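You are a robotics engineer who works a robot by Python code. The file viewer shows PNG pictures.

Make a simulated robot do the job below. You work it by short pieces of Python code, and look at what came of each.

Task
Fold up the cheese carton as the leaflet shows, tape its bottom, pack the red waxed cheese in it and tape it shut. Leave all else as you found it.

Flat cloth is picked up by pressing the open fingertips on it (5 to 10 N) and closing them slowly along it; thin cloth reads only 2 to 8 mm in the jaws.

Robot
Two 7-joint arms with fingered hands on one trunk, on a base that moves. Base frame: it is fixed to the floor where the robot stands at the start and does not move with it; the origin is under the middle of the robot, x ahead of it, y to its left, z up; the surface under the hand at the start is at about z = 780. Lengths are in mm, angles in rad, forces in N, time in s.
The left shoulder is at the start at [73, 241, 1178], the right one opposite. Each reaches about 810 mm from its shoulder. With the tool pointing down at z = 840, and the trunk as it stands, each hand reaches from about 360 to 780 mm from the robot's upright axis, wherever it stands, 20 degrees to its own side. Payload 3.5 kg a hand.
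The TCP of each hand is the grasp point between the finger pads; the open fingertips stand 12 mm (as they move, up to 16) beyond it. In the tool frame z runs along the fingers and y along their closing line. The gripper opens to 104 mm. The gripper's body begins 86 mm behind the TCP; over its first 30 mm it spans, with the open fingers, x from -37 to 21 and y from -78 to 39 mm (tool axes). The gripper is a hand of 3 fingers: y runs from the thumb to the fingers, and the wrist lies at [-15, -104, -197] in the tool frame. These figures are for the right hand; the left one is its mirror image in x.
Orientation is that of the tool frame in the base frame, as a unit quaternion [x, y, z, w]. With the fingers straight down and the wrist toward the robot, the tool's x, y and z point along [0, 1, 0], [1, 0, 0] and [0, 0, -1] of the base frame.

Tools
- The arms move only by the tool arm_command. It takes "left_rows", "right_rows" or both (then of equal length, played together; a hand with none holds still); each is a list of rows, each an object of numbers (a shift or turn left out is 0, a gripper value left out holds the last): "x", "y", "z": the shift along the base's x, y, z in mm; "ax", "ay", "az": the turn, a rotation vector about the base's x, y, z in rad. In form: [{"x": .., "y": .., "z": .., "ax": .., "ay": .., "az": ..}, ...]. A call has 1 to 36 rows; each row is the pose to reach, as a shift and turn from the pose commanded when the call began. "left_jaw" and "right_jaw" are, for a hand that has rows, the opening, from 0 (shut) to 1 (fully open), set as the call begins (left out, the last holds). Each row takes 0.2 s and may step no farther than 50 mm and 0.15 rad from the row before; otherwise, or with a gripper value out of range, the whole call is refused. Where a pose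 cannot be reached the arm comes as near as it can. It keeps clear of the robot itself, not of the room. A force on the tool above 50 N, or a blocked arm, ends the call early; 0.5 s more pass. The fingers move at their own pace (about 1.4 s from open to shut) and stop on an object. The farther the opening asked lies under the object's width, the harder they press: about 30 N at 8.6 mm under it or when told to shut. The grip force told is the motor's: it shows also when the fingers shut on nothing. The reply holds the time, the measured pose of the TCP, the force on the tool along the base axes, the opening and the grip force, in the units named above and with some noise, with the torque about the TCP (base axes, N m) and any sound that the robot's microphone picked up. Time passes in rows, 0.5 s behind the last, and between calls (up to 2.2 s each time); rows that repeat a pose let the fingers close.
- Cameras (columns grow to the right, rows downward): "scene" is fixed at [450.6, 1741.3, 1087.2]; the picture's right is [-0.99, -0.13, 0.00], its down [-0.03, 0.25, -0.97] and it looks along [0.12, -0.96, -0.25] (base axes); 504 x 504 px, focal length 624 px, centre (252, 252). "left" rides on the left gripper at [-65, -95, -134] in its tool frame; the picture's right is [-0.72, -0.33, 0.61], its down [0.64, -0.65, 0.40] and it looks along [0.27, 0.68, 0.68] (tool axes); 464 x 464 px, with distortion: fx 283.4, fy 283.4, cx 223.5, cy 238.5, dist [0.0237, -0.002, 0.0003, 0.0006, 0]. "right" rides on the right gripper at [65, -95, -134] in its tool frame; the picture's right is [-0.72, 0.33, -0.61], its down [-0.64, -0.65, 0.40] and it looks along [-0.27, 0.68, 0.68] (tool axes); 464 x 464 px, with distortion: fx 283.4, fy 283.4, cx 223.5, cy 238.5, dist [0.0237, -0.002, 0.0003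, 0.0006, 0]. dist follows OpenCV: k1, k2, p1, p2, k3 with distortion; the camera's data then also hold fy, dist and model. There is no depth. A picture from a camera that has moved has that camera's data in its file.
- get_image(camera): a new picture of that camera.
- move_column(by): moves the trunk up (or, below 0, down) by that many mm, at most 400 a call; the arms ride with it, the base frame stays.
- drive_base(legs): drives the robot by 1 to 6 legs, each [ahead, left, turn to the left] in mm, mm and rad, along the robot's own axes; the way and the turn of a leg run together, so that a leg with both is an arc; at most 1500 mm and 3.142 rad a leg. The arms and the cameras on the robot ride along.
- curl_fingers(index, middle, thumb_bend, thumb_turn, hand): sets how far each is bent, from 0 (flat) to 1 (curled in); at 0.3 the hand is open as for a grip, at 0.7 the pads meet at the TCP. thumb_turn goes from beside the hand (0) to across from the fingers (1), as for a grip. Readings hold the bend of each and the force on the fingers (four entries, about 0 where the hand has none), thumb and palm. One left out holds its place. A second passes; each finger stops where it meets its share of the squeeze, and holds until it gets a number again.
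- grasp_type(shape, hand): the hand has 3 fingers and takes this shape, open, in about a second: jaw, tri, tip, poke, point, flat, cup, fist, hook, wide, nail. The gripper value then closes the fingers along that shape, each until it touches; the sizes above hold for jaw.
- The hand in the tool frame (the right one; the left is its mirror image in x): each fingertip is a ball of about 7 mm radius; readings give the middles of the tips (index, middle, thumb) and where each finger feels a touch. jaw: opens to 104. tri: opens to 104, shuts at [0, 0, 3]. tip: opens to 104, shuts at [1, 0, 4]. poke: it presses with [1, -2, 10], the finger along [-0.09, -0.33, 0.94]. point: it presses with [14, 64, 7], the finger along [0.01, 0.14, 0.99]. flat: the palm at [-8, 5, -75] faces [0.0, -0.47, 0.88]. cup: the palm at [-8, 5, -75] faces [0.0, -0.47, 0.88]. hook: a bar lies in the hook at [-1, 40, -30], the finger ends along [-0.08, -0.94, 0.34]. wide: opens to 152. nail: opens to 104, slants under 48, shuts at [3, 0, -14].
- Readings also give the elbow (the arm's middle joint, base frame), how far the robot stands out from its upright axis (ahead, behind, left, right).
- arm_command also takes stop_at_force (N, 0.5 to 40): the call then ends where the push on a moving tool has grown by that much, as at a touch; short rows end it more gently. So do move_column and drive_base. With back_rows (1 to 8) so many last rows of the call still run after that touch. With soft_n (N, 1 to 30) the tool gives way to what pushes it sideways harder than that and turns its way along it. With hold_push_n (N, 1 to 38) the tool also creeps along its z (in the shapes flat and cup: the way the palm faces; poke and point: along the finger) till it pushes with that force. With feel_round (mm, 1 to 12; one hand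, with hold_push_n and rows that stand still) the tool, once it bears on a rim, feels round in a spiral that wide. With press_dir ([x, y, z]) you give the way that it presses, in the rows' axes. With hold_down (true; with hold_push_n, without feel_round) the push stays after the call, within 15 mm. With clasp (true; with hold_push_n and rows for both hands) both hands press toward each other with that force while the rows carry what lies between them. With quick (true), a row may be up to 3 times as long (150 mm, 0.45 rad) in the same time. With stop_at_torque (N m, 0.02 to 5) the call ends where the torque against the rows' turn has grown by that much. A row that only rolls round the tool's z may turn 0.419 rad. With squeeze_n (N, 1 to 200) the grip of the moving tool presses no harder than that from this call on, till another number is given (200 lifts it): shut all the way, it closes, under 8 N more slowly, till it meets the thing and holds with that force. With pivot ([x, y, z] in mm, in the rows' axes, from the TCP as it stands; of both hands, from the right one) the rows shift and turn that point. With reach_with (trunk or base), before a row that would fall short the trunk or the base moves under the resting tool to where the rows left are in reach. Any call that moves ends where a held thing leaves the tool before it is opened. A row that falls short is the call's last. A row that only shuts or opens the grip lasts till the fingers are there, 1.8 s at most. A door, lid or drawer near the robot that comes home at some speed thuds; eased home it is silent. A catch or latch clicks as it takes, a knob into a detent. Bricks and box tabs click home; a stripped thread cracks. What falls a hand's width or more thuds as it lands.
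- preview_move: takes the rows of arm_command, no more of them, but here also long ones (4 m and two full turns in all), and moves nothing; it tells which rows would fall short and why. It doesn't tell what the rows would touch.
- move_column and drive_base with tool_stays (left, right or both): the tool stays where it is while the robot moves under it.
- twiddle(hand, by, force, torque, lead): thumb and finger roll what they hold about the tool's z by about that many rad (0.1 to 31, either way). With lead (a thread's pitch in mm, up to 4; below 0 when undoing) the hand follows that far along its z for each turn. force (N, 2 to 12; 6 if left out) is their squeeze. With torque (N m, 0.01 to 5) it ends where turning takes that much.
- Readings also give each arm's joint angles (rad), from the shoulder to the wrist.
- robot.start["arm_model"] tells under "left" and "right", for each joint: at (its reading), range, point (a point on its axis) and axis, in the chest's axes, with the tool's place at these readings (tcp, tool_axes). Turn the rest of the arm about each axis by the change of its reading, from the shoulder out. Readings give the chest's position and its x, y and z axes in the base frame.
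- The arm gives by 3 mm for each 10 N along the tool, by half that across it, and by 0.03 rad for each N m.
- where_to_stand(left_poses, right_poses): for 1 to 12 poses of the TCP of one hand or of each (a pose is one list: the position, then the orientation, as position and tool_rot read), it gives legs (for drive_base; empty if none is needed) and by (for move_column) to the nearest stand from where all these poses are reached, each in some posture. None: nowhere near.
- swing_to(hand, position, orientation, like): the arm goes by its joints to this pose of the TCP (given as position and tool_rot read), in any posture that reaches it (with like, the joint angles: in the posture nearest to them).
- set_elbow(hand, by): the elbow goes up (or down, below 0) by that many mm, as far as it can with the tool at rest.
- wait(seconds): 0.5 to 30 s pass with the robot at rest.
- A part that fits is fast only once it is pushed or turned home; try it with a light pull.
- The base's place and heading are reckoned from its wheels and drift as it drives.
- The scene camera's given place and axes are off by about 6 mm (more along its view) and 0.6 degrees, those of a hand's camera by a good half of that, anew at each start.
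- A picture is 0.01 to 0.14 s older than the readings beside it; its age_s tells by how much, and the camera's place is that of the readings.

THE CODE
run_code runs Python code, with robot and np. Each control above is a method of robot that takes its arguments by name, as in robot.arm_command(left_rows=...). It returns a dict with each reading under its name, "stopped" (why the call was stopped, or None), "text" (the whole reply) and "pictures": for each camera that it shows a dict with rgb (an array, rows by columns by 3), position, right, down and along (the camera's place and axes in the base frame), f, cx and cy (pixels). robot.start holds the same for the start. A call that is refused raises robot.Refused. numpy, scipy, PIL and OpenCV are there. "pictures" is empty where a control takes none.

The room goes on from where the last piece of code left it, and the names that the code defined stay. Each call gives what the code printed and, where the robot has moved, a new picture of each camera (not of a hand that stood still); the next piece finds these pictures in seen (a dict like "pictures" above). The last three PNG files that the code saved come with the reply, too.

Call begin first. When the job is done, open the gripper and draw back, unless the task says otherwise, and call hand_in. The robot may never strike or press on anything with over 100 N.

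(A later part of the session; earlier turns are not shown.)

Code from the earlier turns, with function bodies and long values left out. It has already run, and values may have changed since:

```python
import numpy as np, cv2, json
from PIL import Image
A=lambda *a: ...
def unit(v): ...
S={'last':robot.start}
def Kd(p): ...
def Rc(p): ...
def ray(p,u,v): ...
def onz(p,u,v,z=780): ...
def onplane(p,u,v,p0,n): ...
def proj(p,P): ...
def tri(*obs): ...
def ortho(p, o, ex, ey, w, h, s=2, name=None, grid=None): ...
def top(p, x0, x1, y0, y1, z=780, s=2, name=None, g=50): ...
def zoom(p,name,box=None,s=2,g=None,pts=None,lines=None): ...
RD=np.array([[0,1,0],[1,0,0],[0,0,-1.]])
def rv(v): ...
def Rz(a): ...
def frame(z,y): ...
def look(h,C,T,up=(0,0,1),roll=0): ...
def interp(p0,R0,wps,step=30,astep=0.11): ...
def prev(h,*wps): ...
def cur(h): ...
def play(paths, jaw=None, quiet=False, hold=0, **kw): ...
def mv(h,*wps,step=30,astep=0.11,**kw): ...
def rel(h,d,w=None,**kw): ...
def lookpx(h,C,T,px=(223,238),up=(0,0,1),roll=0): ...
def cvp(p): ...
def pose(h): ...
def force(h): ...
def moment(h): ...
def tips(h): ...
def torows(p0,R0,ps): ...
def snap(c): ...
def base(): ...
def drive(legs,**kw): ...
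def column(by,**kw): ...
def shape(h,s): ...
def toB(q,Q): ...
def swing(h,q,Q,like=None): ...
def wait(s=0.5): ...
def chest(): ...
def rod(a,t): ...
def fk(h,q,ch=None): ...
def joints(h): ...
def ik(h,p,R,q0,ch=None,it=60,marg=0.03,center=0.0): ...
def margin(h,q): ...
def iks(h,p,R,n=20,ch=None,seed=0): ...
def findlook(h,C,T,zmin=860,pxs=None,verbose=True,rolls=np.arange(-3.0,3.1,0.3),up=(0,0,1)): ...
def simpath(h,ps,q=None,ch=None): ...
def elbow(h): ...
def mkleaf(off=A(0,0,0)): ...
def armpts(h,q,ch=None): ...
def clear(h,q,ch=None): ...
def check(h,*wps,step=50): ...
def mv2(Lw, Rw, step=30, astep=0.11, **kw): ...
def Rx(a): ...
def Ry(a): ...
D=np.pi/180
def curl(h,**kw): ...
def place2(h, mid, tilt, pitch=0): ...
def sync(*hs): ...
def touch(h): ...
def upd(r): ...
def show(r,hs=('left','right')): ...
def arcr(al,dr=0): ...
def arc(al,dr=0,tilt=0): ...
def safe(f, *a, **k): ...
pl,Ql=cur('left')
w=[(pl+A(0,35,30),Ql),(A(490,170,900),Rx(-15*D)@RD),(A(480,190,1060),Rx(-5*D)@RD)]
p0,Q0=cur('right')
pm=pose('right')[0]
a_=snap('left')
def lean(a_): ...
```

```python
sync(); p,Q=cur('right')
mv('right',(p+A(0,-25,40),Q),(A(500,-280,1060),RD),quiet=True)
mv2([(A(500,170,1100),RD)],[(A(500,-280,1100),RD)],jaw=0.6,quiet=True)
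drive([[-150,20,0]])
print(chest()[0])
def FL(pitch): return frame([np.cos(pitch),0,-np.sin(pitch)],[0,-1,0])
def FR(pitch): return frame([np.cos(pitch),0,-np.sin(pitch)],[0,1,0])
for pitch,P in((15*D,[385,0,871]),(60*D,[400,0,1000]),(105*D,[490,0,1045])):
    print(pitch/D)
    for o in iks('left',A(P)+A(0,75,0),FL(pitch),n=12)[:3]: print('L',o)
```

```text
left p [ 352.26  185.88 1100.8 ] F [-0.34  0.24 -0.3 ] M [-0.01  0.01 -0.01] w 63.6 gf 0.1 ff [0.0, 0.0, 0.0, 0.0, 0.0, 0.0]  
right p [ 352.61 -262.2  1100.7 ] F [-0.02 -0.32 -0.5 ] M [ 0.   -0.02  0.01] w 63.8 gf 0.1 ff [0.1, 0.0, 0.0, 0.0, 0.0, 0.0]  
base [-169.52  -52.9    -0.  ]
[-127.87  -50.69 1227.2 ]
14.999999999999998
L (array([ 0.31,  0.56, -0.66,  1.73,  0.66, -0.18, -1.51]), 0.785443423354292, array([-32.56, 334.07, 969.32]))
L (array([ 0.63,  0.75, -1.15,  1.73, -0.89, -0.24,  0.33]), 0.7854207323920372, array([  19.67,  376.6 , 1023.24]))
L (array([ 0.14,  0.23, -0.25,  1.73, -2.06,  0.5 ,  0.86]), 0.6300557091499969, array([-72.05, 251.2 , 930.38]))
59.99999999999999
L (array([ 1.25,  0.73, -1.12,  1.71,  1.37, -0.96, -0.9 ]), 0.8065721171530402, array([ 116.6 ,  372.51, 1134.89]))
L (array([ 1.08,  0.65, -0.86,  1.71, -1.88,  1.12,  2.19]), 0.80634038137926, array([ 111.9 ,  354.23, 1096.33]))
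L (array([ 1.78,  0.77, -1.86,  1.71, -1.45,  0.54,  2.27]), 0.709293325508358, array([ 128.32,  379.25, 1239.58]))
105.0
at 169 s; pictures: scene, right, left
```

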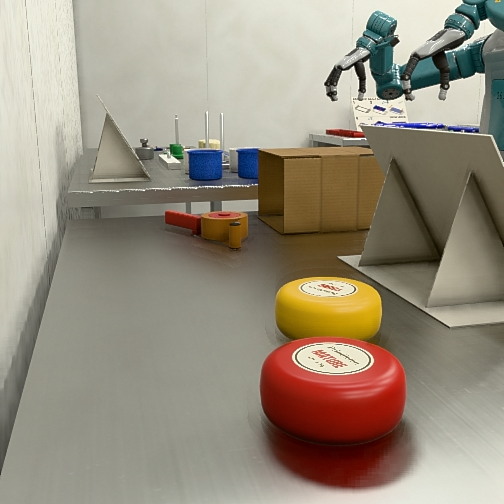

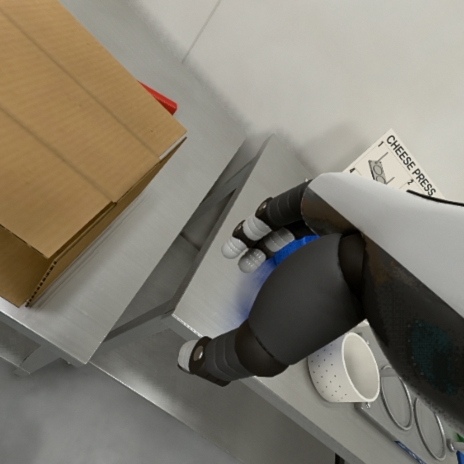

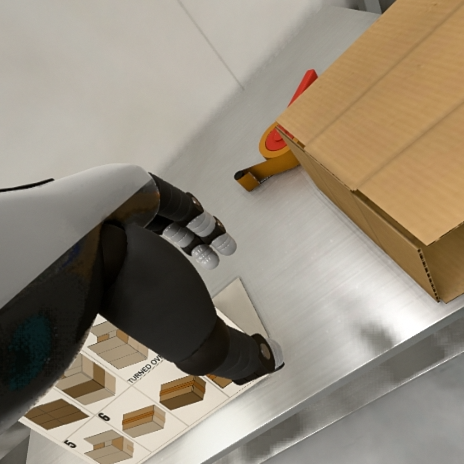

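```python
a=snap('left'); b=snap('right')
Image.fromarray(np.hstack([zoom(a,None,(390,210,464,330),6,g=10),zoom(b,None,(0,220,90,340),6,g=10)])).save('a.png')
print(onz(a,438,301,783),onplane(a,421,251,[364,0,0],[1,0,0]))
print(onz(b,26,306,783),onplane(b,52,257,[364,0,0],[1,0,0]))
for h,y,F in(('left',75,FL),('right',-170,FR)):
    check(h,(A(310,y,1050),F(70*D)),(A(300,y,950),F(30*D)),(A(300,y,885),F(10*D)),(A(385,y,871),F(10*D)),(A(385,y,1085),F(10*D)),(A(385,y,1085),F(100*D)))
```

```text
[369.01  74.73 783.  ] [364.    73.34 961.77]
[ 371.41 -169.28  783.  ] [ 364.   -168.6   976.33]
left maxerr 0.0 0.0 margin 0.22 clear leaf/table [168  57] q [ 1.65  0.41 -1.27  0.93  2.01 -1.58 -0.95] elbow [ 180.16  284.37 1223.65]
    every row is in reach
right maxerr 0.0 0.0 margin 0.22 clear leaf/table [407  57] q [ 1.64  0.39 -1.26  0.92  2.   -1.57 -0.94] elbow [ 181.   -381.41 1222.94]
    every row is in reach
at 169 s; pictures: scene, a.png
```

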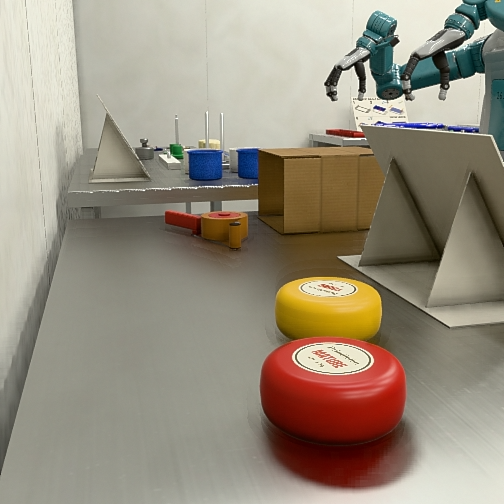

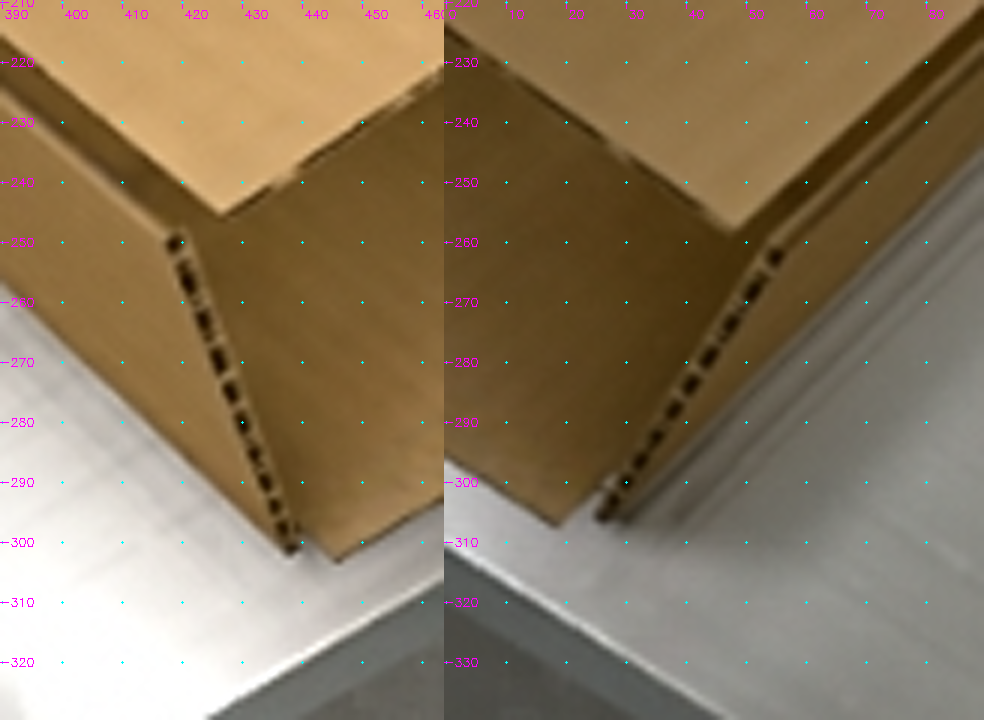

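```python
sync()
def both(x,z,pitch,yl=74.5,yr=-170): return (A(x,yl,z),FL(pitch*D)),(A(x,yr,z),FR(pitch*D))
def go2(*ws,**kw): return mv2([w[0] for w in ws],[w[1] for w in ws],**kw)
go2(both(310,1050,70),both(300,950,30),both(300,885,10),both(330,871,10),jaw=0.55)
a=snap('left'); b=snap('right'); print(joints('left'),joints('right'))
Image.fromarray(np.hstack([zoom(a,None,None,1.3,lines=[([369,74.5,785],[369,74.5,957])]),zoom(b,None,None,1.3,lines=[([369,-170,785],[369,-170,957])])])).save('a.png')
```

```text
left p [329.2   75.61 871.  ] F [-0.78 -0.34 -0.4 ] M [-0.   -0.03  0.  ] w 57.6 gf 0.0 ff [0.0, 0.1, 0.0, 0.0, 0.0, 0.0]  
right p [ 329.38 -170.7   871.  ] F [-0.15 -0.37 -0.5 ] M [ 0.01 -0.04 -0.01] w 56.8 gf 0.0 ff [0.0, 0.0, 0.1, 0.1, 0.0, 0.0]  
[ 0.14  0.63 -0.68  1.87 -0.48 -0.09 -0.48] [ 0.14  0.6  -0.68  1.86 -0.32 -0.08 -0.66]
at 175 s; pictures: scene, right, left, a.png
```

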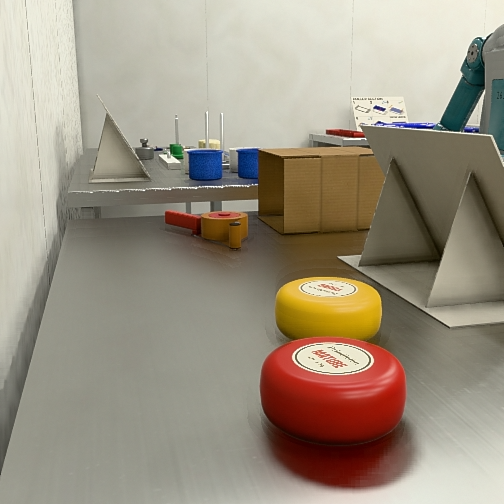

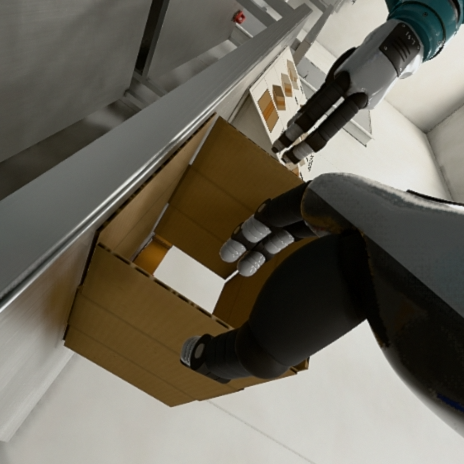

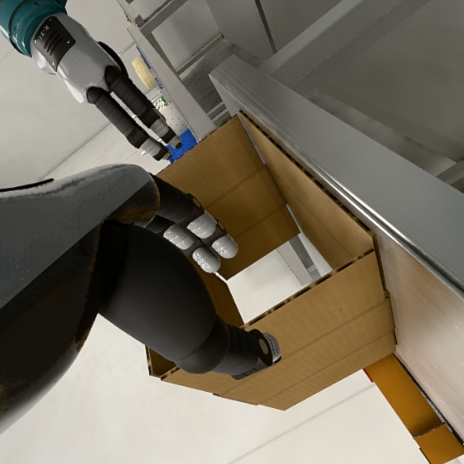

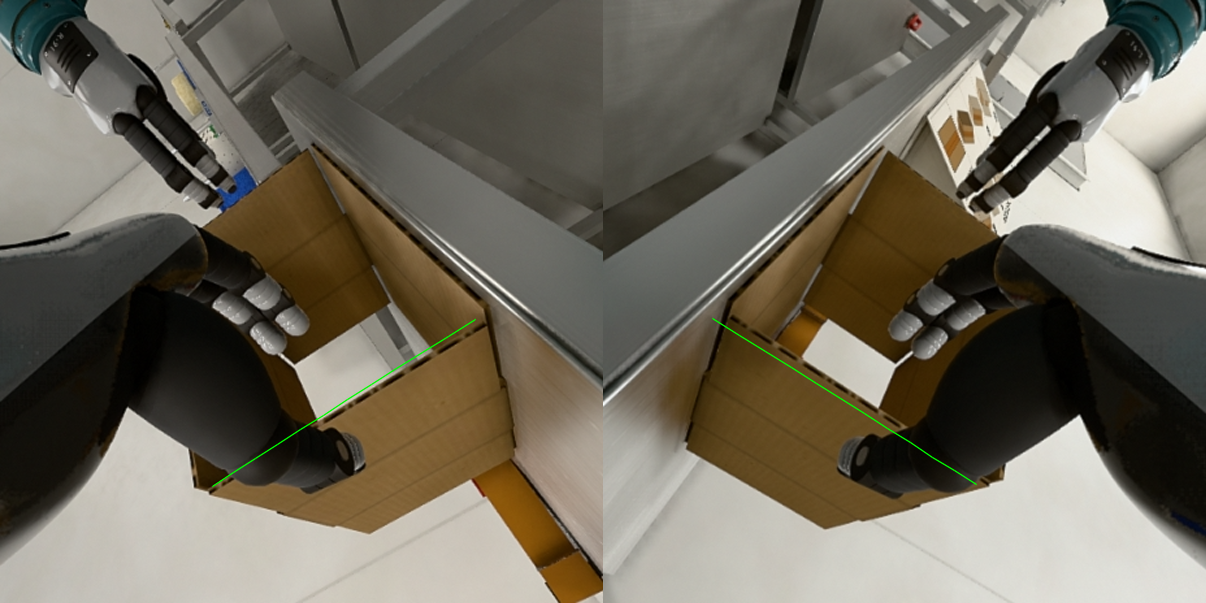

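```python
sync()
go2(both(394,871,10,75.5,-168),step=15,quiet=True)
r=play({'left':[cur('left')],'right':[cur('right')]},jaw=0,hold=5,squeeze_n=25)
print(S['last']['left_fingertips'],S['last']['right_fingertips'])
```

```text
left p [395.57  75.7  871.  ] F [ 0.07 -0.22  0.03] M [-0.05  0.01 -0.02] w 0.1 gf 25.4 ff [16.6, 7.6, 0.0, 0.0, 23.7, 0.1] touch [array([398.43,  77.07, 864.7 ]), array([400.16,  75.34, 880.96]), array([398.61,  79.7 , 870.95])]
right p [ 393.98 -167.46  870.5 ] F [0.06 0.18 0.18] M [0.   0.   0.05] w 0.0 gf 25.1 ff [16.4, 7.0, 0.0, 0.0, 22.9, 0.0] touch [array([ 396.88, -165.61,  863.88]), array([ 398.86, -167.24,  880.19]), array([ 396.24, -170.67,  870.21])]
[[-6.2, 2.8, 4.5], [10.3, 6.2, 3.2], [-0.2, -9.4, 2.8]] [[5.2, 5.2, 4.1], [-9.5, 5.6, 2.4], [1.0, -6.7, 2.6]]
at 180 s; pictures: scene, right, left
```

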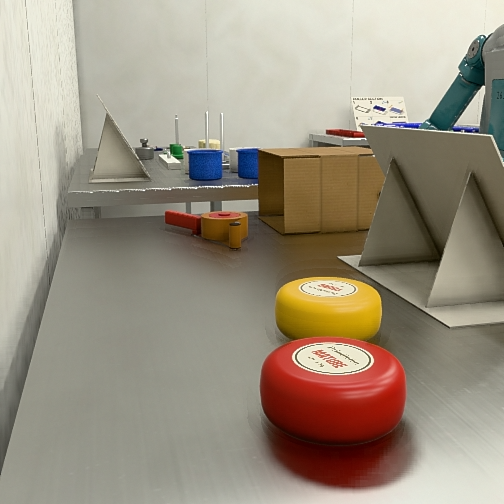

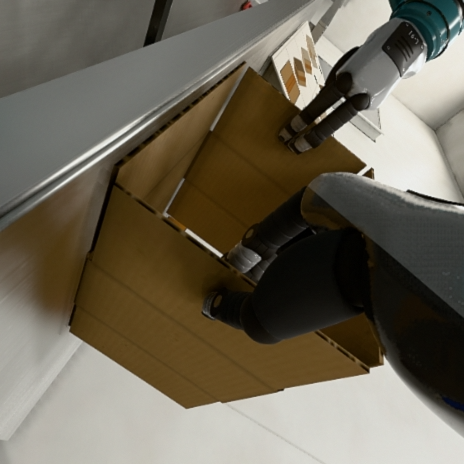

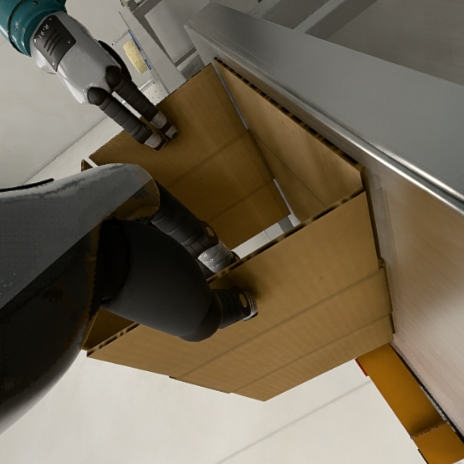

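```python
go2(both(394,930,10,75.5,-168),step=8,hold=2)
zoom(snap('scene'),'a.png',(230,70,420,260),5,g=10)
```

```text
left p [394.33  75.54 929.1 ] F [-0.04  0.01 -0.66] M [ 0.    0.06 -0.01] w 0.1 gf 24.4 ff [17.6, 7.4, 0.0, 0.1, 24.7, 0.0] touch [array([397.66,  75.8 , 922.11]), array([399.21,  75.67, 937.78]), array([397.47,  78.44, 929.04])]
right p [ 394.75 -166.04  927.9 ] F [-0.3   0.24 -0.29] M [0.04 0.11 0.02] w 0.0 gf 24.8 ff [17.0, 6.4, 0.0, 0.0, 22.9, 0.0] touch [array([ 397.07, -164.67,  921.58]), array([ 399.42, -166.02,  936.92]), array([ 396.79, -168.65,  927.44])]
at 182 s; pictures: scene, right, left, a.png
```

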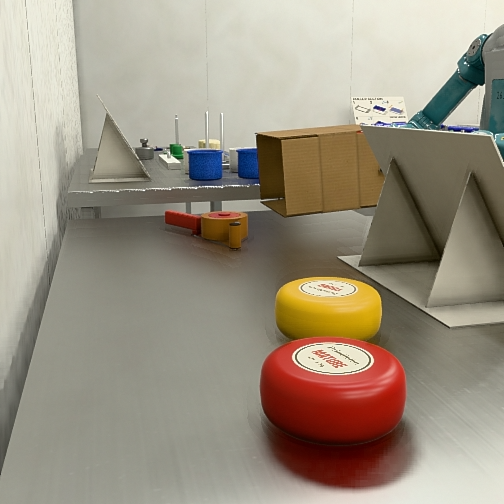

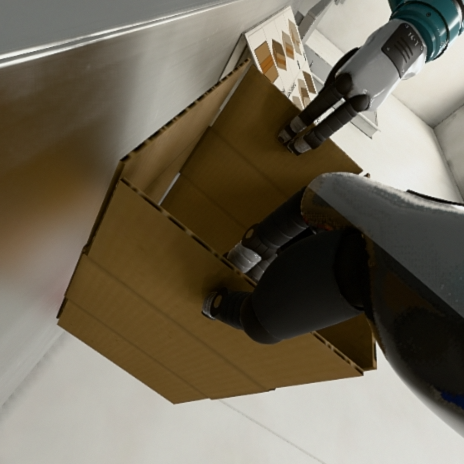

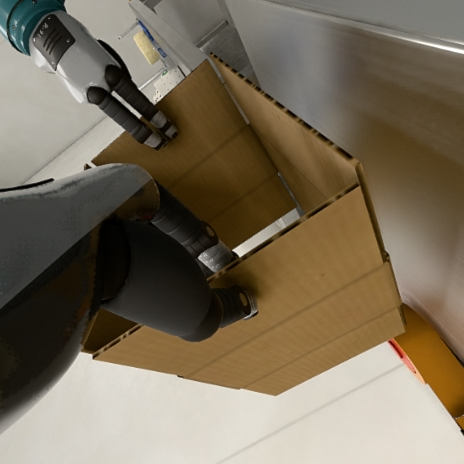

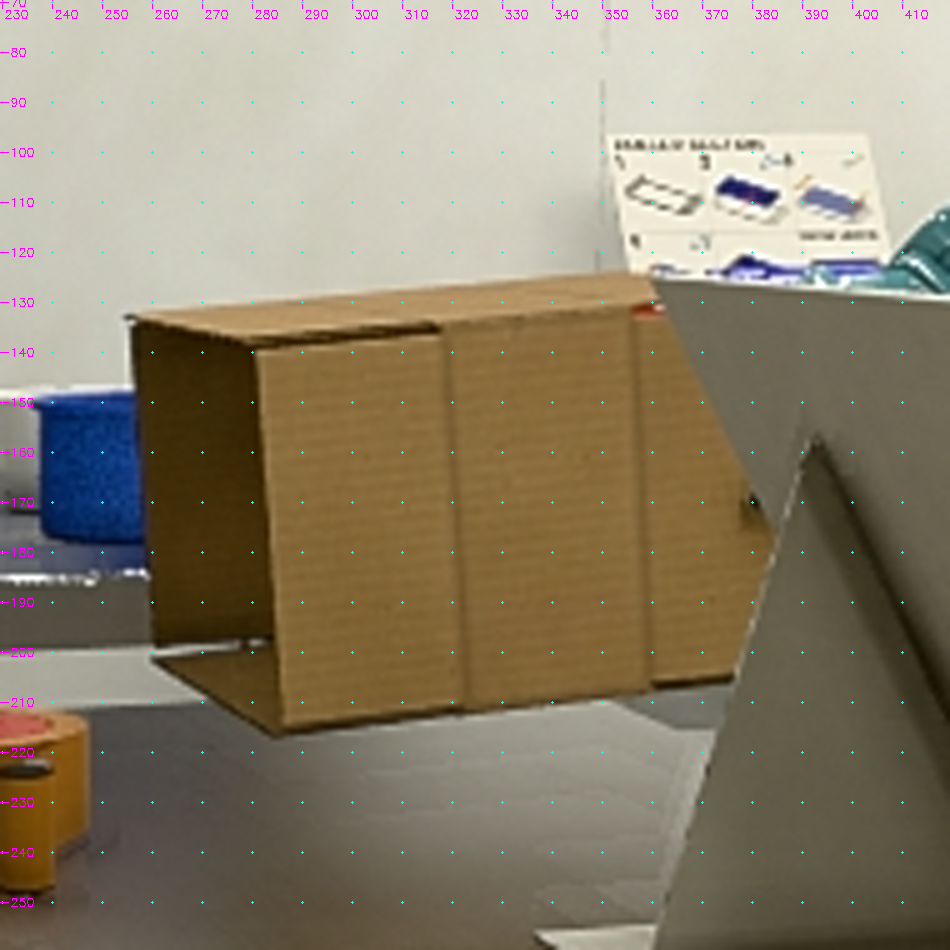

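```python
go2(both(390,1020,20,75.5,-168),both(385,1075,50,75.5,-168),both(385,1075,98,75.5,-168),step=15,astep=0.06,hold=2)
print(joints('left'),joints('right'))
zoom(snap('scene'),'a.png',(230,50,420,260),4.5,g=10)
```

```text
left p [ 386.19   74.2  1074.5 ] F [-0.35 -0.89 -0.55] M [-0.02 -0.   -0.02] w 0.1 gf 24.6 ff [16.3, 7.1, 0.0, 0.1, 23.2, 0.0] touch [array([ 379.56,   74.28, 1071.32]), array([ 394.61,   74.23, 1068.52]), array([ 384.55,   78.3 , 1070.99])]
right p [ 386.29 -167.36 1074.5 ] F [-0.14  0.49 -0.7 ] M [-0.01  0.03 -0.02] w 0.0 gf 25.1 ff [16.1, 7.6, 0.0, 0.1, 23.2, 0.0] touch [array([ 379.23, -165.67, 1071.18]), array([ 395.32, -167.02, 1069.85]), array([ 385.86, -170.06, 1072.84])]
[ 1.65  0.44 -1.33  0.99  2.03 -1.51 -0.95] [ 1.57  0.39 -1.13  0.97  1.87 -1.59 -0.92]
at 189 s; pictures: scene, right, left, a.png
```

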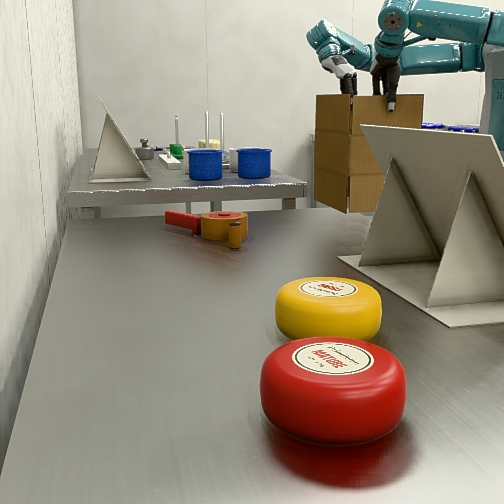

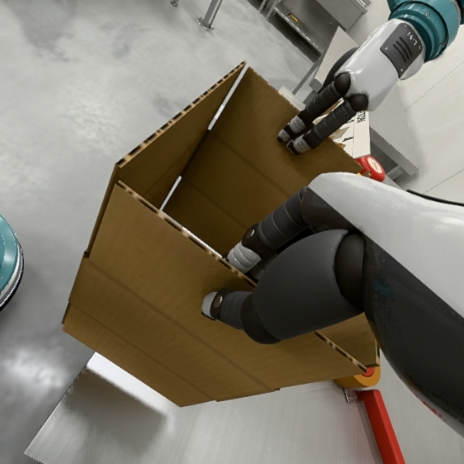

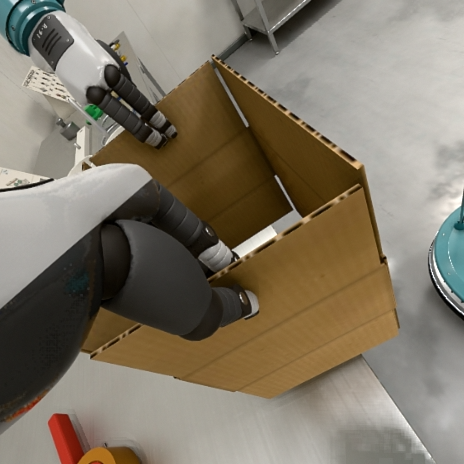

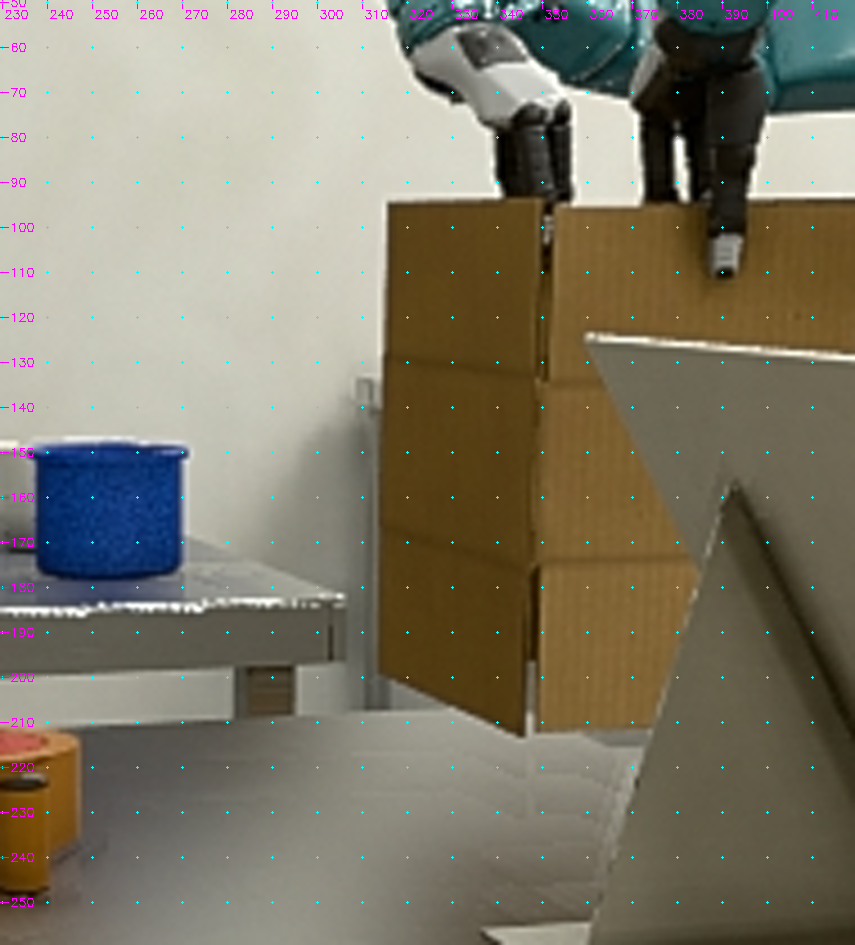

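```python
go2(both(385,1075,100,75.5,-168),quiet=True)
drive([[130,-48,0]])
pl,pr=pose('left')[0],pose('right')[0]; xm=(pl[0]+pr[0])/2
yl,yr=pl[1]+0.5,pr[1]-0.5
go2(both(505,1052,100,yl,yr),step=10,quiet=True)
r=go2(both(505,1025,100,yl,yr),step=3,stop_at_force=2.5)
zoom(snap('scene'),'a.png',(230,50,420,260),4.5,g=10)
```

```text
left p [ 512.97   27.74 1075.  ] F [ 0.03 -1.3  -0.8 ] M [-0.07  0.04  0.  ] w 0.1 gf 24.7 ff [16.7, 7.2, 0.0, 0.1, 23.0, 0.1] touch [array([ 506.73,   28.51, 1071.82]), array([ 522.47,   27.87, 1069.5 ]), array([ 512.  ,   31.53, 1072.42])]
right p [ 512.87 -214.06 1073.4 ] F [-0.47  0.72 -2.  ] M [0.04 0.01 0.02] w 0.0 gf 25.1 ff [15.8, 6.6, 0.0, 0.0, 21.4, 0.0] touch [array([ 506.79, -212.99, 1070.13]), array([ 525.11, -213.31, 1068.03]), array([ 512.59, -217.56, 1071.22])]
base [-38.84 -99.27  -0.  ]
STOPPED: stopped in row 9 (left hand): the force on the tool changed by as much as was asked; the c
left p [ 503.39   27.94 1032.5 ] F [-0.67 -1.99 -0.8 ] M [-0.03 -0.02  0.  ] w 0.1 gf 25.7 ff [17.0, 8.3, 0.0, 0.1, 24.0, 0.0] touch [array([ 496.61,   28.12, 1029.09]), array([ 512.52,   27.37, 1027.19]), array([ 502.01,   32.33, 1029.89])]
right p [ 503.38 -215.29 1033.5 ] F [-0.02  2.15 -0.3 ] M [ 0.04 -0.05 -0.02] w 0.0 gf 25.2 ff [15.5, 6.8, 0.0, 0.0, 21.1, 0.0] touch [array([ 496.96, -213.82, 1030.59]), array([ 514.81, -215.16, 1028.71]), array([ 503.16, -218.3 , 1031.11])]
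at 194 s; pictures: scene, right, left, a.png
```

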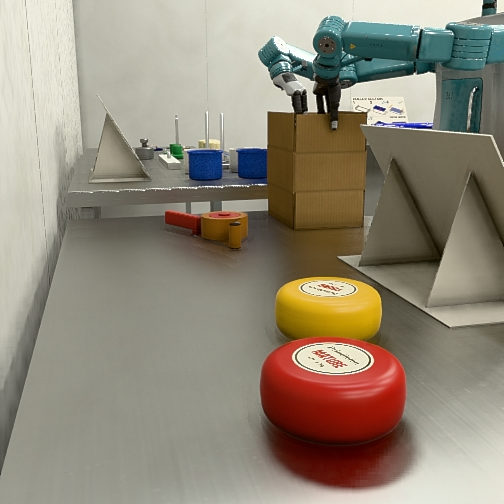

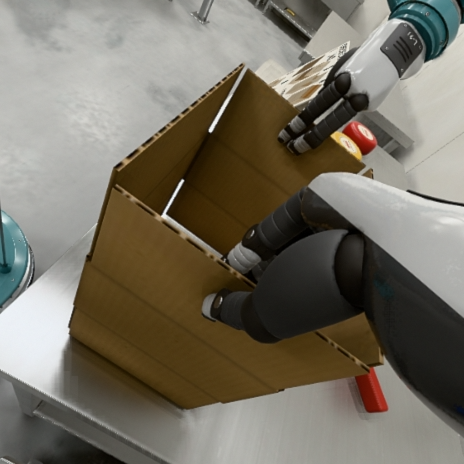

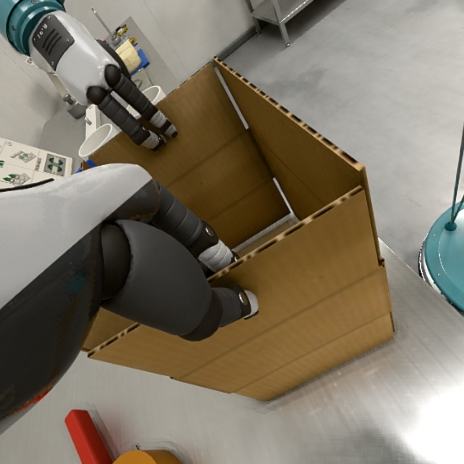

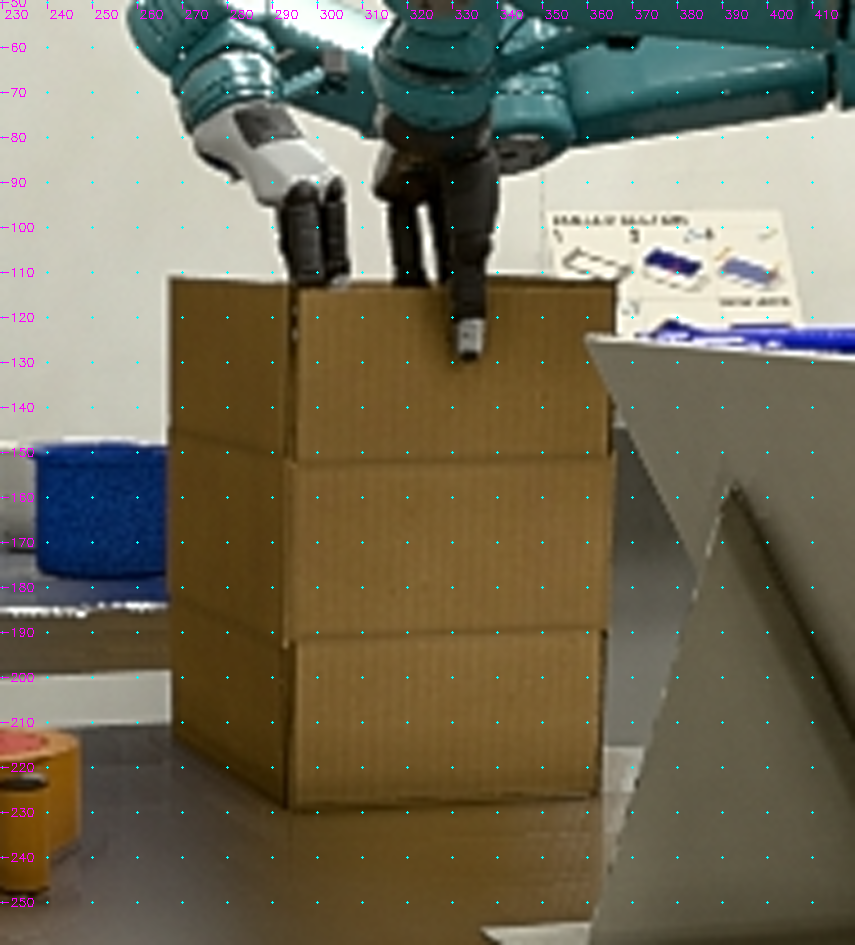

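```python
pl,pr=cur('left')[0],cur('right')[0]
r=mv2([(pl+A(0,-0.7,-3),None)],[(pr+A(0,0.7,-3),None)],step=1,hold=3)
r=play({'left':[cur('left')],'right':[cur('right')]},jaw=0.35,hold=3)
a=snap('left'); b=snap('right')
zoom(snap('scene'),'a.png',(230,50,420,260),4.5,g=10)
```

```text
left p [ 504.05   28.   1031.9 ] F [ 0.31 -0.67  3.93] M [-0.02 -0.03 -0.02] w 0.1 gf 25.4 ff [17.2, 8.0, 0.1, 0.0, 24.8, 0.0] touch [array([ 497.73,   28.48, 1029.94]), array([ 514.01,   28.03, 1026.04]), array([ 501.81,   32.59, 1029.54])]
right p [ 504.02 -212.54 1031.9 ] F [-0.02  0.41  3.82] M [ 0.01 -0.02 -0.01] w 0.0 gf 25.3 ff [15.9, 6.9, 0.1, 0.0, 22.5, 0.0] touch [array([ 497.01, -211.37, 1029.09]), array([ 515.06, -212.3 , 1027.18]), array([ 503.44, -214.84, 1029.16])]
left p [ 503.92   27.95 1031.9 ] F [ 0.12 -0.24  0.29] M [-0.02 -0.02  0.01] w 35.9 gf 0.0 ff [0.0, 0.1, 0.0, 0.1, 0.0, 0.1]  
right p [ 504.39 -214.61 1032.6 ] F [-0.43  0.14  0.22] M [-0.01  0.    0.01] w 34.7 gf 0.1 ff [0.0, 0.1, 0.0, 0.0, 0.0, 0.0]
at 199 s; pictures: scene, right, left, a.png
```

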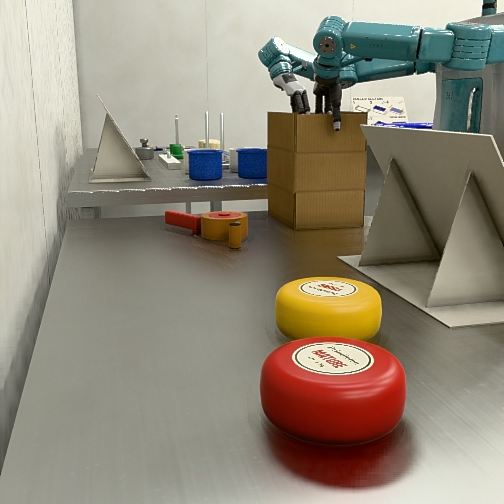

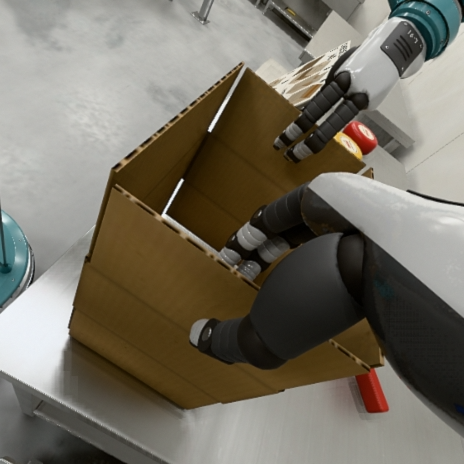

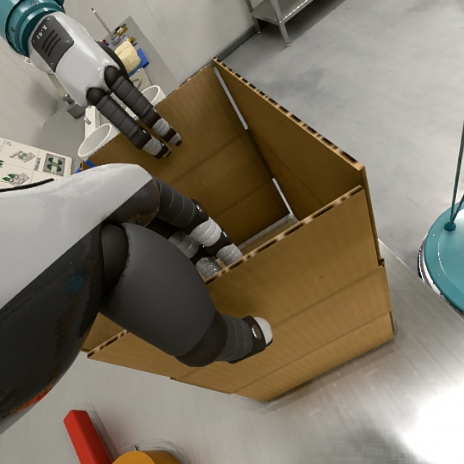

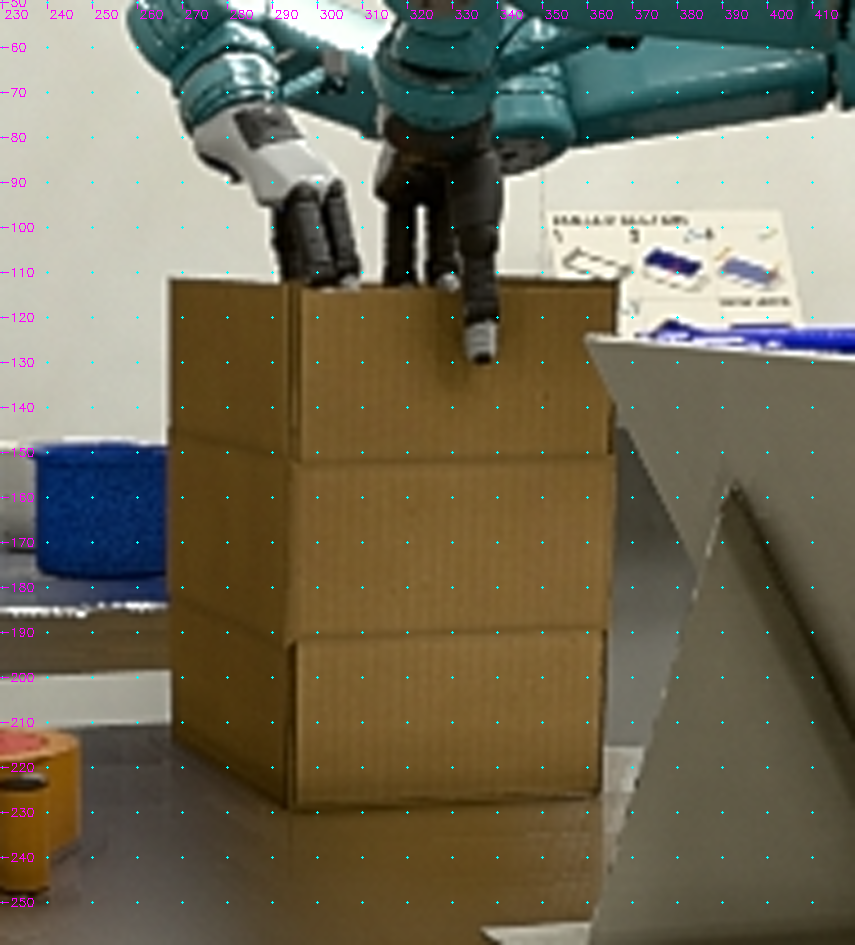

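```python
sync()
go2(both(504,1090,95,28,-214),step=15,quiet=True)
go2(both(504,1100,90,80,-266),jaw=0.04,quiet=True,hold=3)
a=snap('left'); b=snap('right')
Image.fromarray(np.vstack([top(a,385,625,-250,60,z=1058,s=2.2,g=20),top(b,385,625,-250,60,z=1058,s=2.2,g=20)])).save('a.png')
print(clear('left',joints('left')))
```

```text
(167, 349)
at 201 s; pictures: scene, right, left, a.png
```

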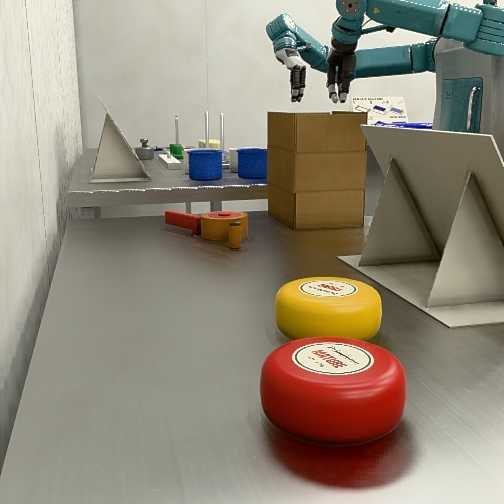

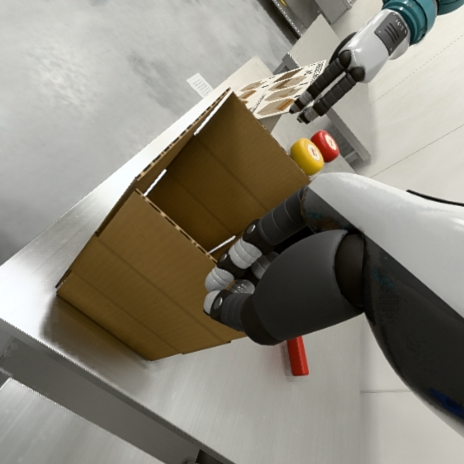

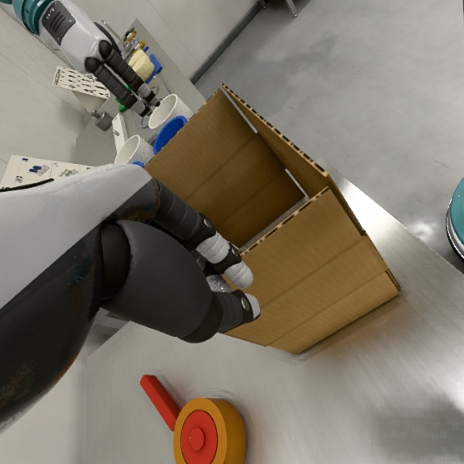

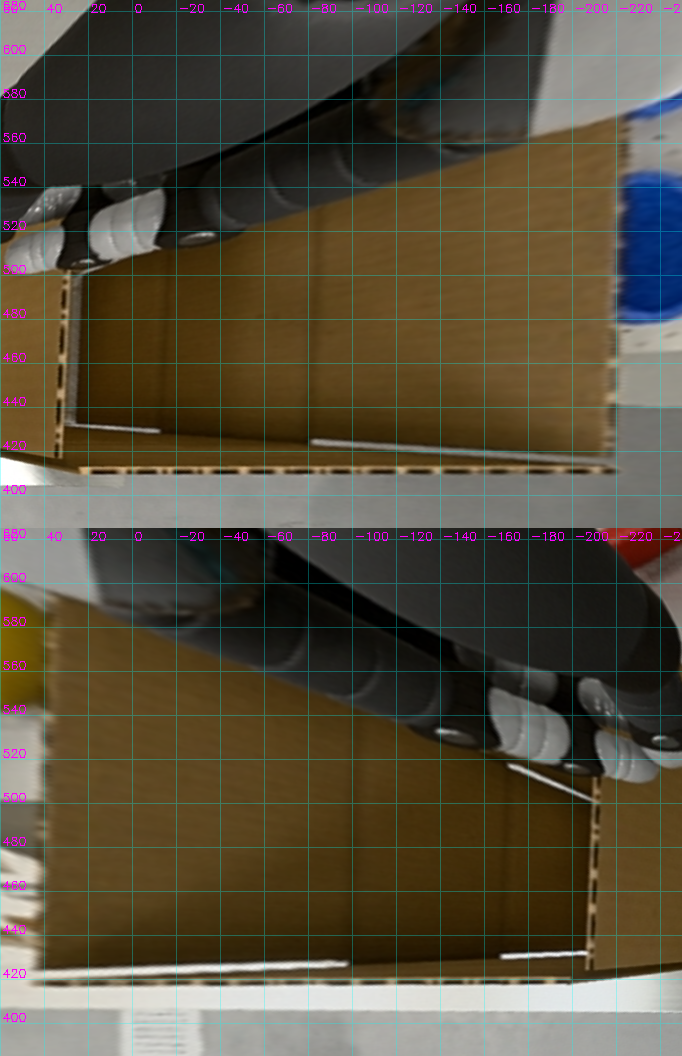

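```python
YL,YR,ZH,XC=28.,-214.,969.,503.
def sf(th,r=60,off=11):
    # th: flap angle from upright; tips on its outer face
    dy=r*np.sin(th)-off*np.cos(th); z=ZH+r*np.cos(th)+off*np.sin(th)+3
    return both(XC,z,90,YL-dy,YR+dy)
sync()
go2(both(XC,1032,90,YL+45,YR-45),step=15,quiet=True)
r=go2(*[sf(t*D) for t in (0,15,30,45,60)],step=6,stop_at_force=5)
zoom(snap('scene'),'a.png',(230,50,420,260),4.5,g=10)
```

```text
left p [ 503.11  -18.43 1012.4 ] F [0.29 3.22 3.1 ] M [-0.01  0.01 -0.02] w 4.0 gf 0.0 ff [0.6, 3.8, 0.1, 0.1, 0.0, 0.0] touch [array([ 493.45,  -26.96, 1001.08]), array([ 509.56,  -34.12, 1003.22]), None]
right p [ 503.37 -166.88 1013.1 ] F [-0.94 -2.96  1.5 ] M [-0.01  0.01 -0.02] w 3.8 gf 0.2 ff [0.3, 3.3, 0.1, 0.0, 0.0, 0.1] touch [array([ 501.34, -157.09, 1000.78]), array([ 511.12, -153.69, 1004.63]), None]
at 207 s; pictures: scene, right, left, a.png
```

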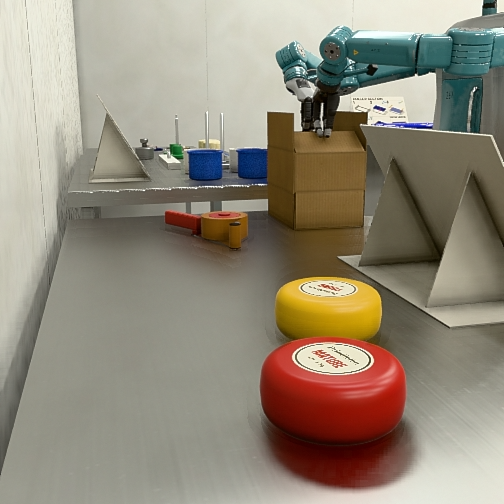

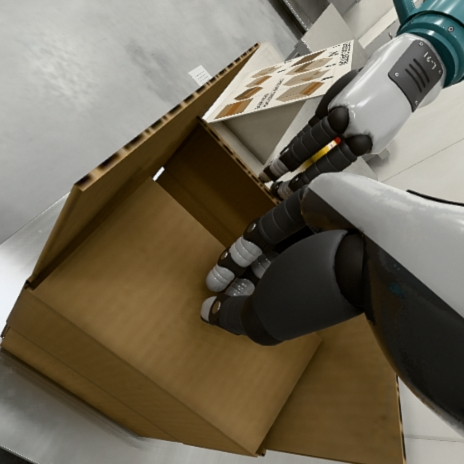

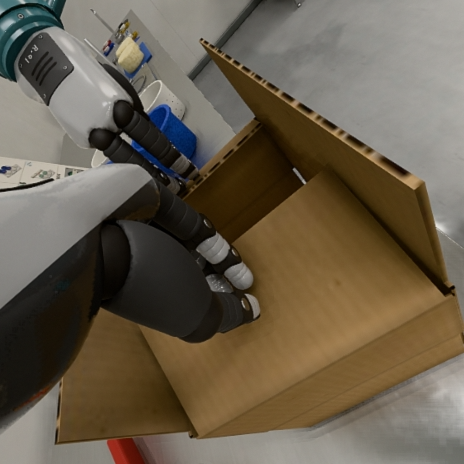

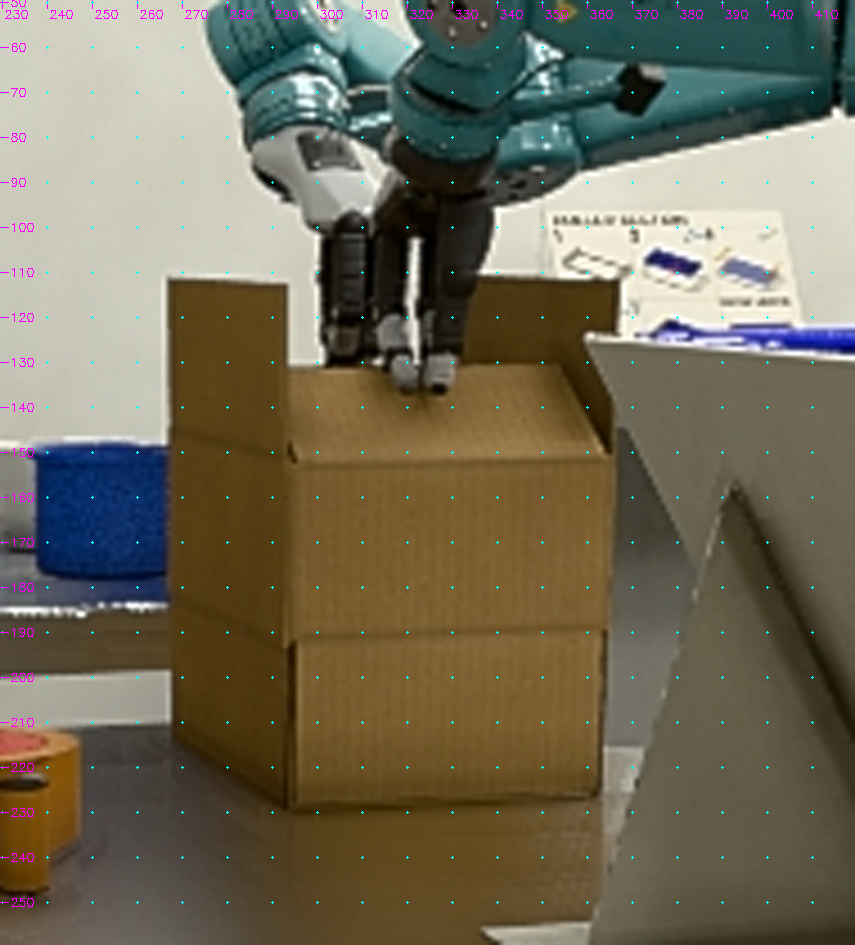

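```python
r=go2(sf(75*D),sf(90*D,58),both(XC,965,90,YL-57,YR+57),both(XC,950,90,YL-55,YR+55),step=5,stop_at_force=6)
wait(1)
r=safe(go2,both(XC,985,90,YL-57,YR+57),step=5)
r=safe(go2,both(XC,1020,90,YL-50,YR+50),step=8)
zoom(snap('scene'),'a.png',(230,50,420,260),4.5,g=10)
```

```text
note left: off by [ 0.9  -1.51  4.7 ] mm, 0.004 rad
left p [503.9  -28.51 954.7 ] F [-0.03 -1.17  4.7 ] M [ 0.06 -0.02  0.01] w 3.3 gf 0.0 ff [0.0, 0.0, 0.0, 0.1, 4.4, 0.1] touch [None, None, array([499.65, -17.59, 942.69])]
right p [ 501.44 -156.14  952.1 ] F [-0.02  0.22  4.6 ] M [-0.01  0.02  0.01] w 3.8 gf 0.0 ff [0.1, 0.0, 0.0, 0.0, 4.4, 0.0] touch [None, None, array([ 498.31, -167.36,  939.99])]
left p [504.32 -29.1  954.8 ] F [-0.13 -1.48  3.83] M [0.03 0.01 0.02] w 3.0 gf 0.1 ff [0.1, 0.0, 0.0, 0.0, 4.3, 0.0] touch [None, None, array([499.94, -16.2 , 943.19])]
right p [ 502.89 -156.28  950.9 ] F [0.13 1.61 4.07] M [ 0.03 -0.01  0.  ] w 2.3 gf 0.0 ff [0.1, 0.2, 0.0, 0.1, 4.1, 0.0] touch [None, None, array([ 499.87, -168.87,  937.77])]
left p [503.57 -28.27 987.5 ] F [-0.52 -0.23  0.5 ] M [0.05 0.01 0.05] w 3.1 gf 0.1 ff [0.1, 0.0, 0.0, 0.0, 0.1, 0.0]  
right p [ 502.86 -156.91  984.7 ] F [-0.57 -0.1   0.  ] M [0.01 0.02 0.05] w 5.3 gf 0.1 ff [0.0, 0.1, 0.0, 0.0, 0.0, 0.0]  
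left p [ 505.02  -22.07 1021.4 ] F [-1.02  0.4   0.  ] M [-0.01 -0.05  0.03] w 3.0 gf 0.2 ff [0.1, 0.0, 0.0, 0.0, 0.0, 0.0]  
right p [ 502.82 -163.34 1019.5 ] F [-0.24 -0.34  0.3 ] M [0.01 0.02 0.  ] w 2.9 gf 0.0 ff [0.0, 0.0, 0.0, 0.1, 0.0, 0.1]
at 215 s; pictures: scene, right, left, a.png
```

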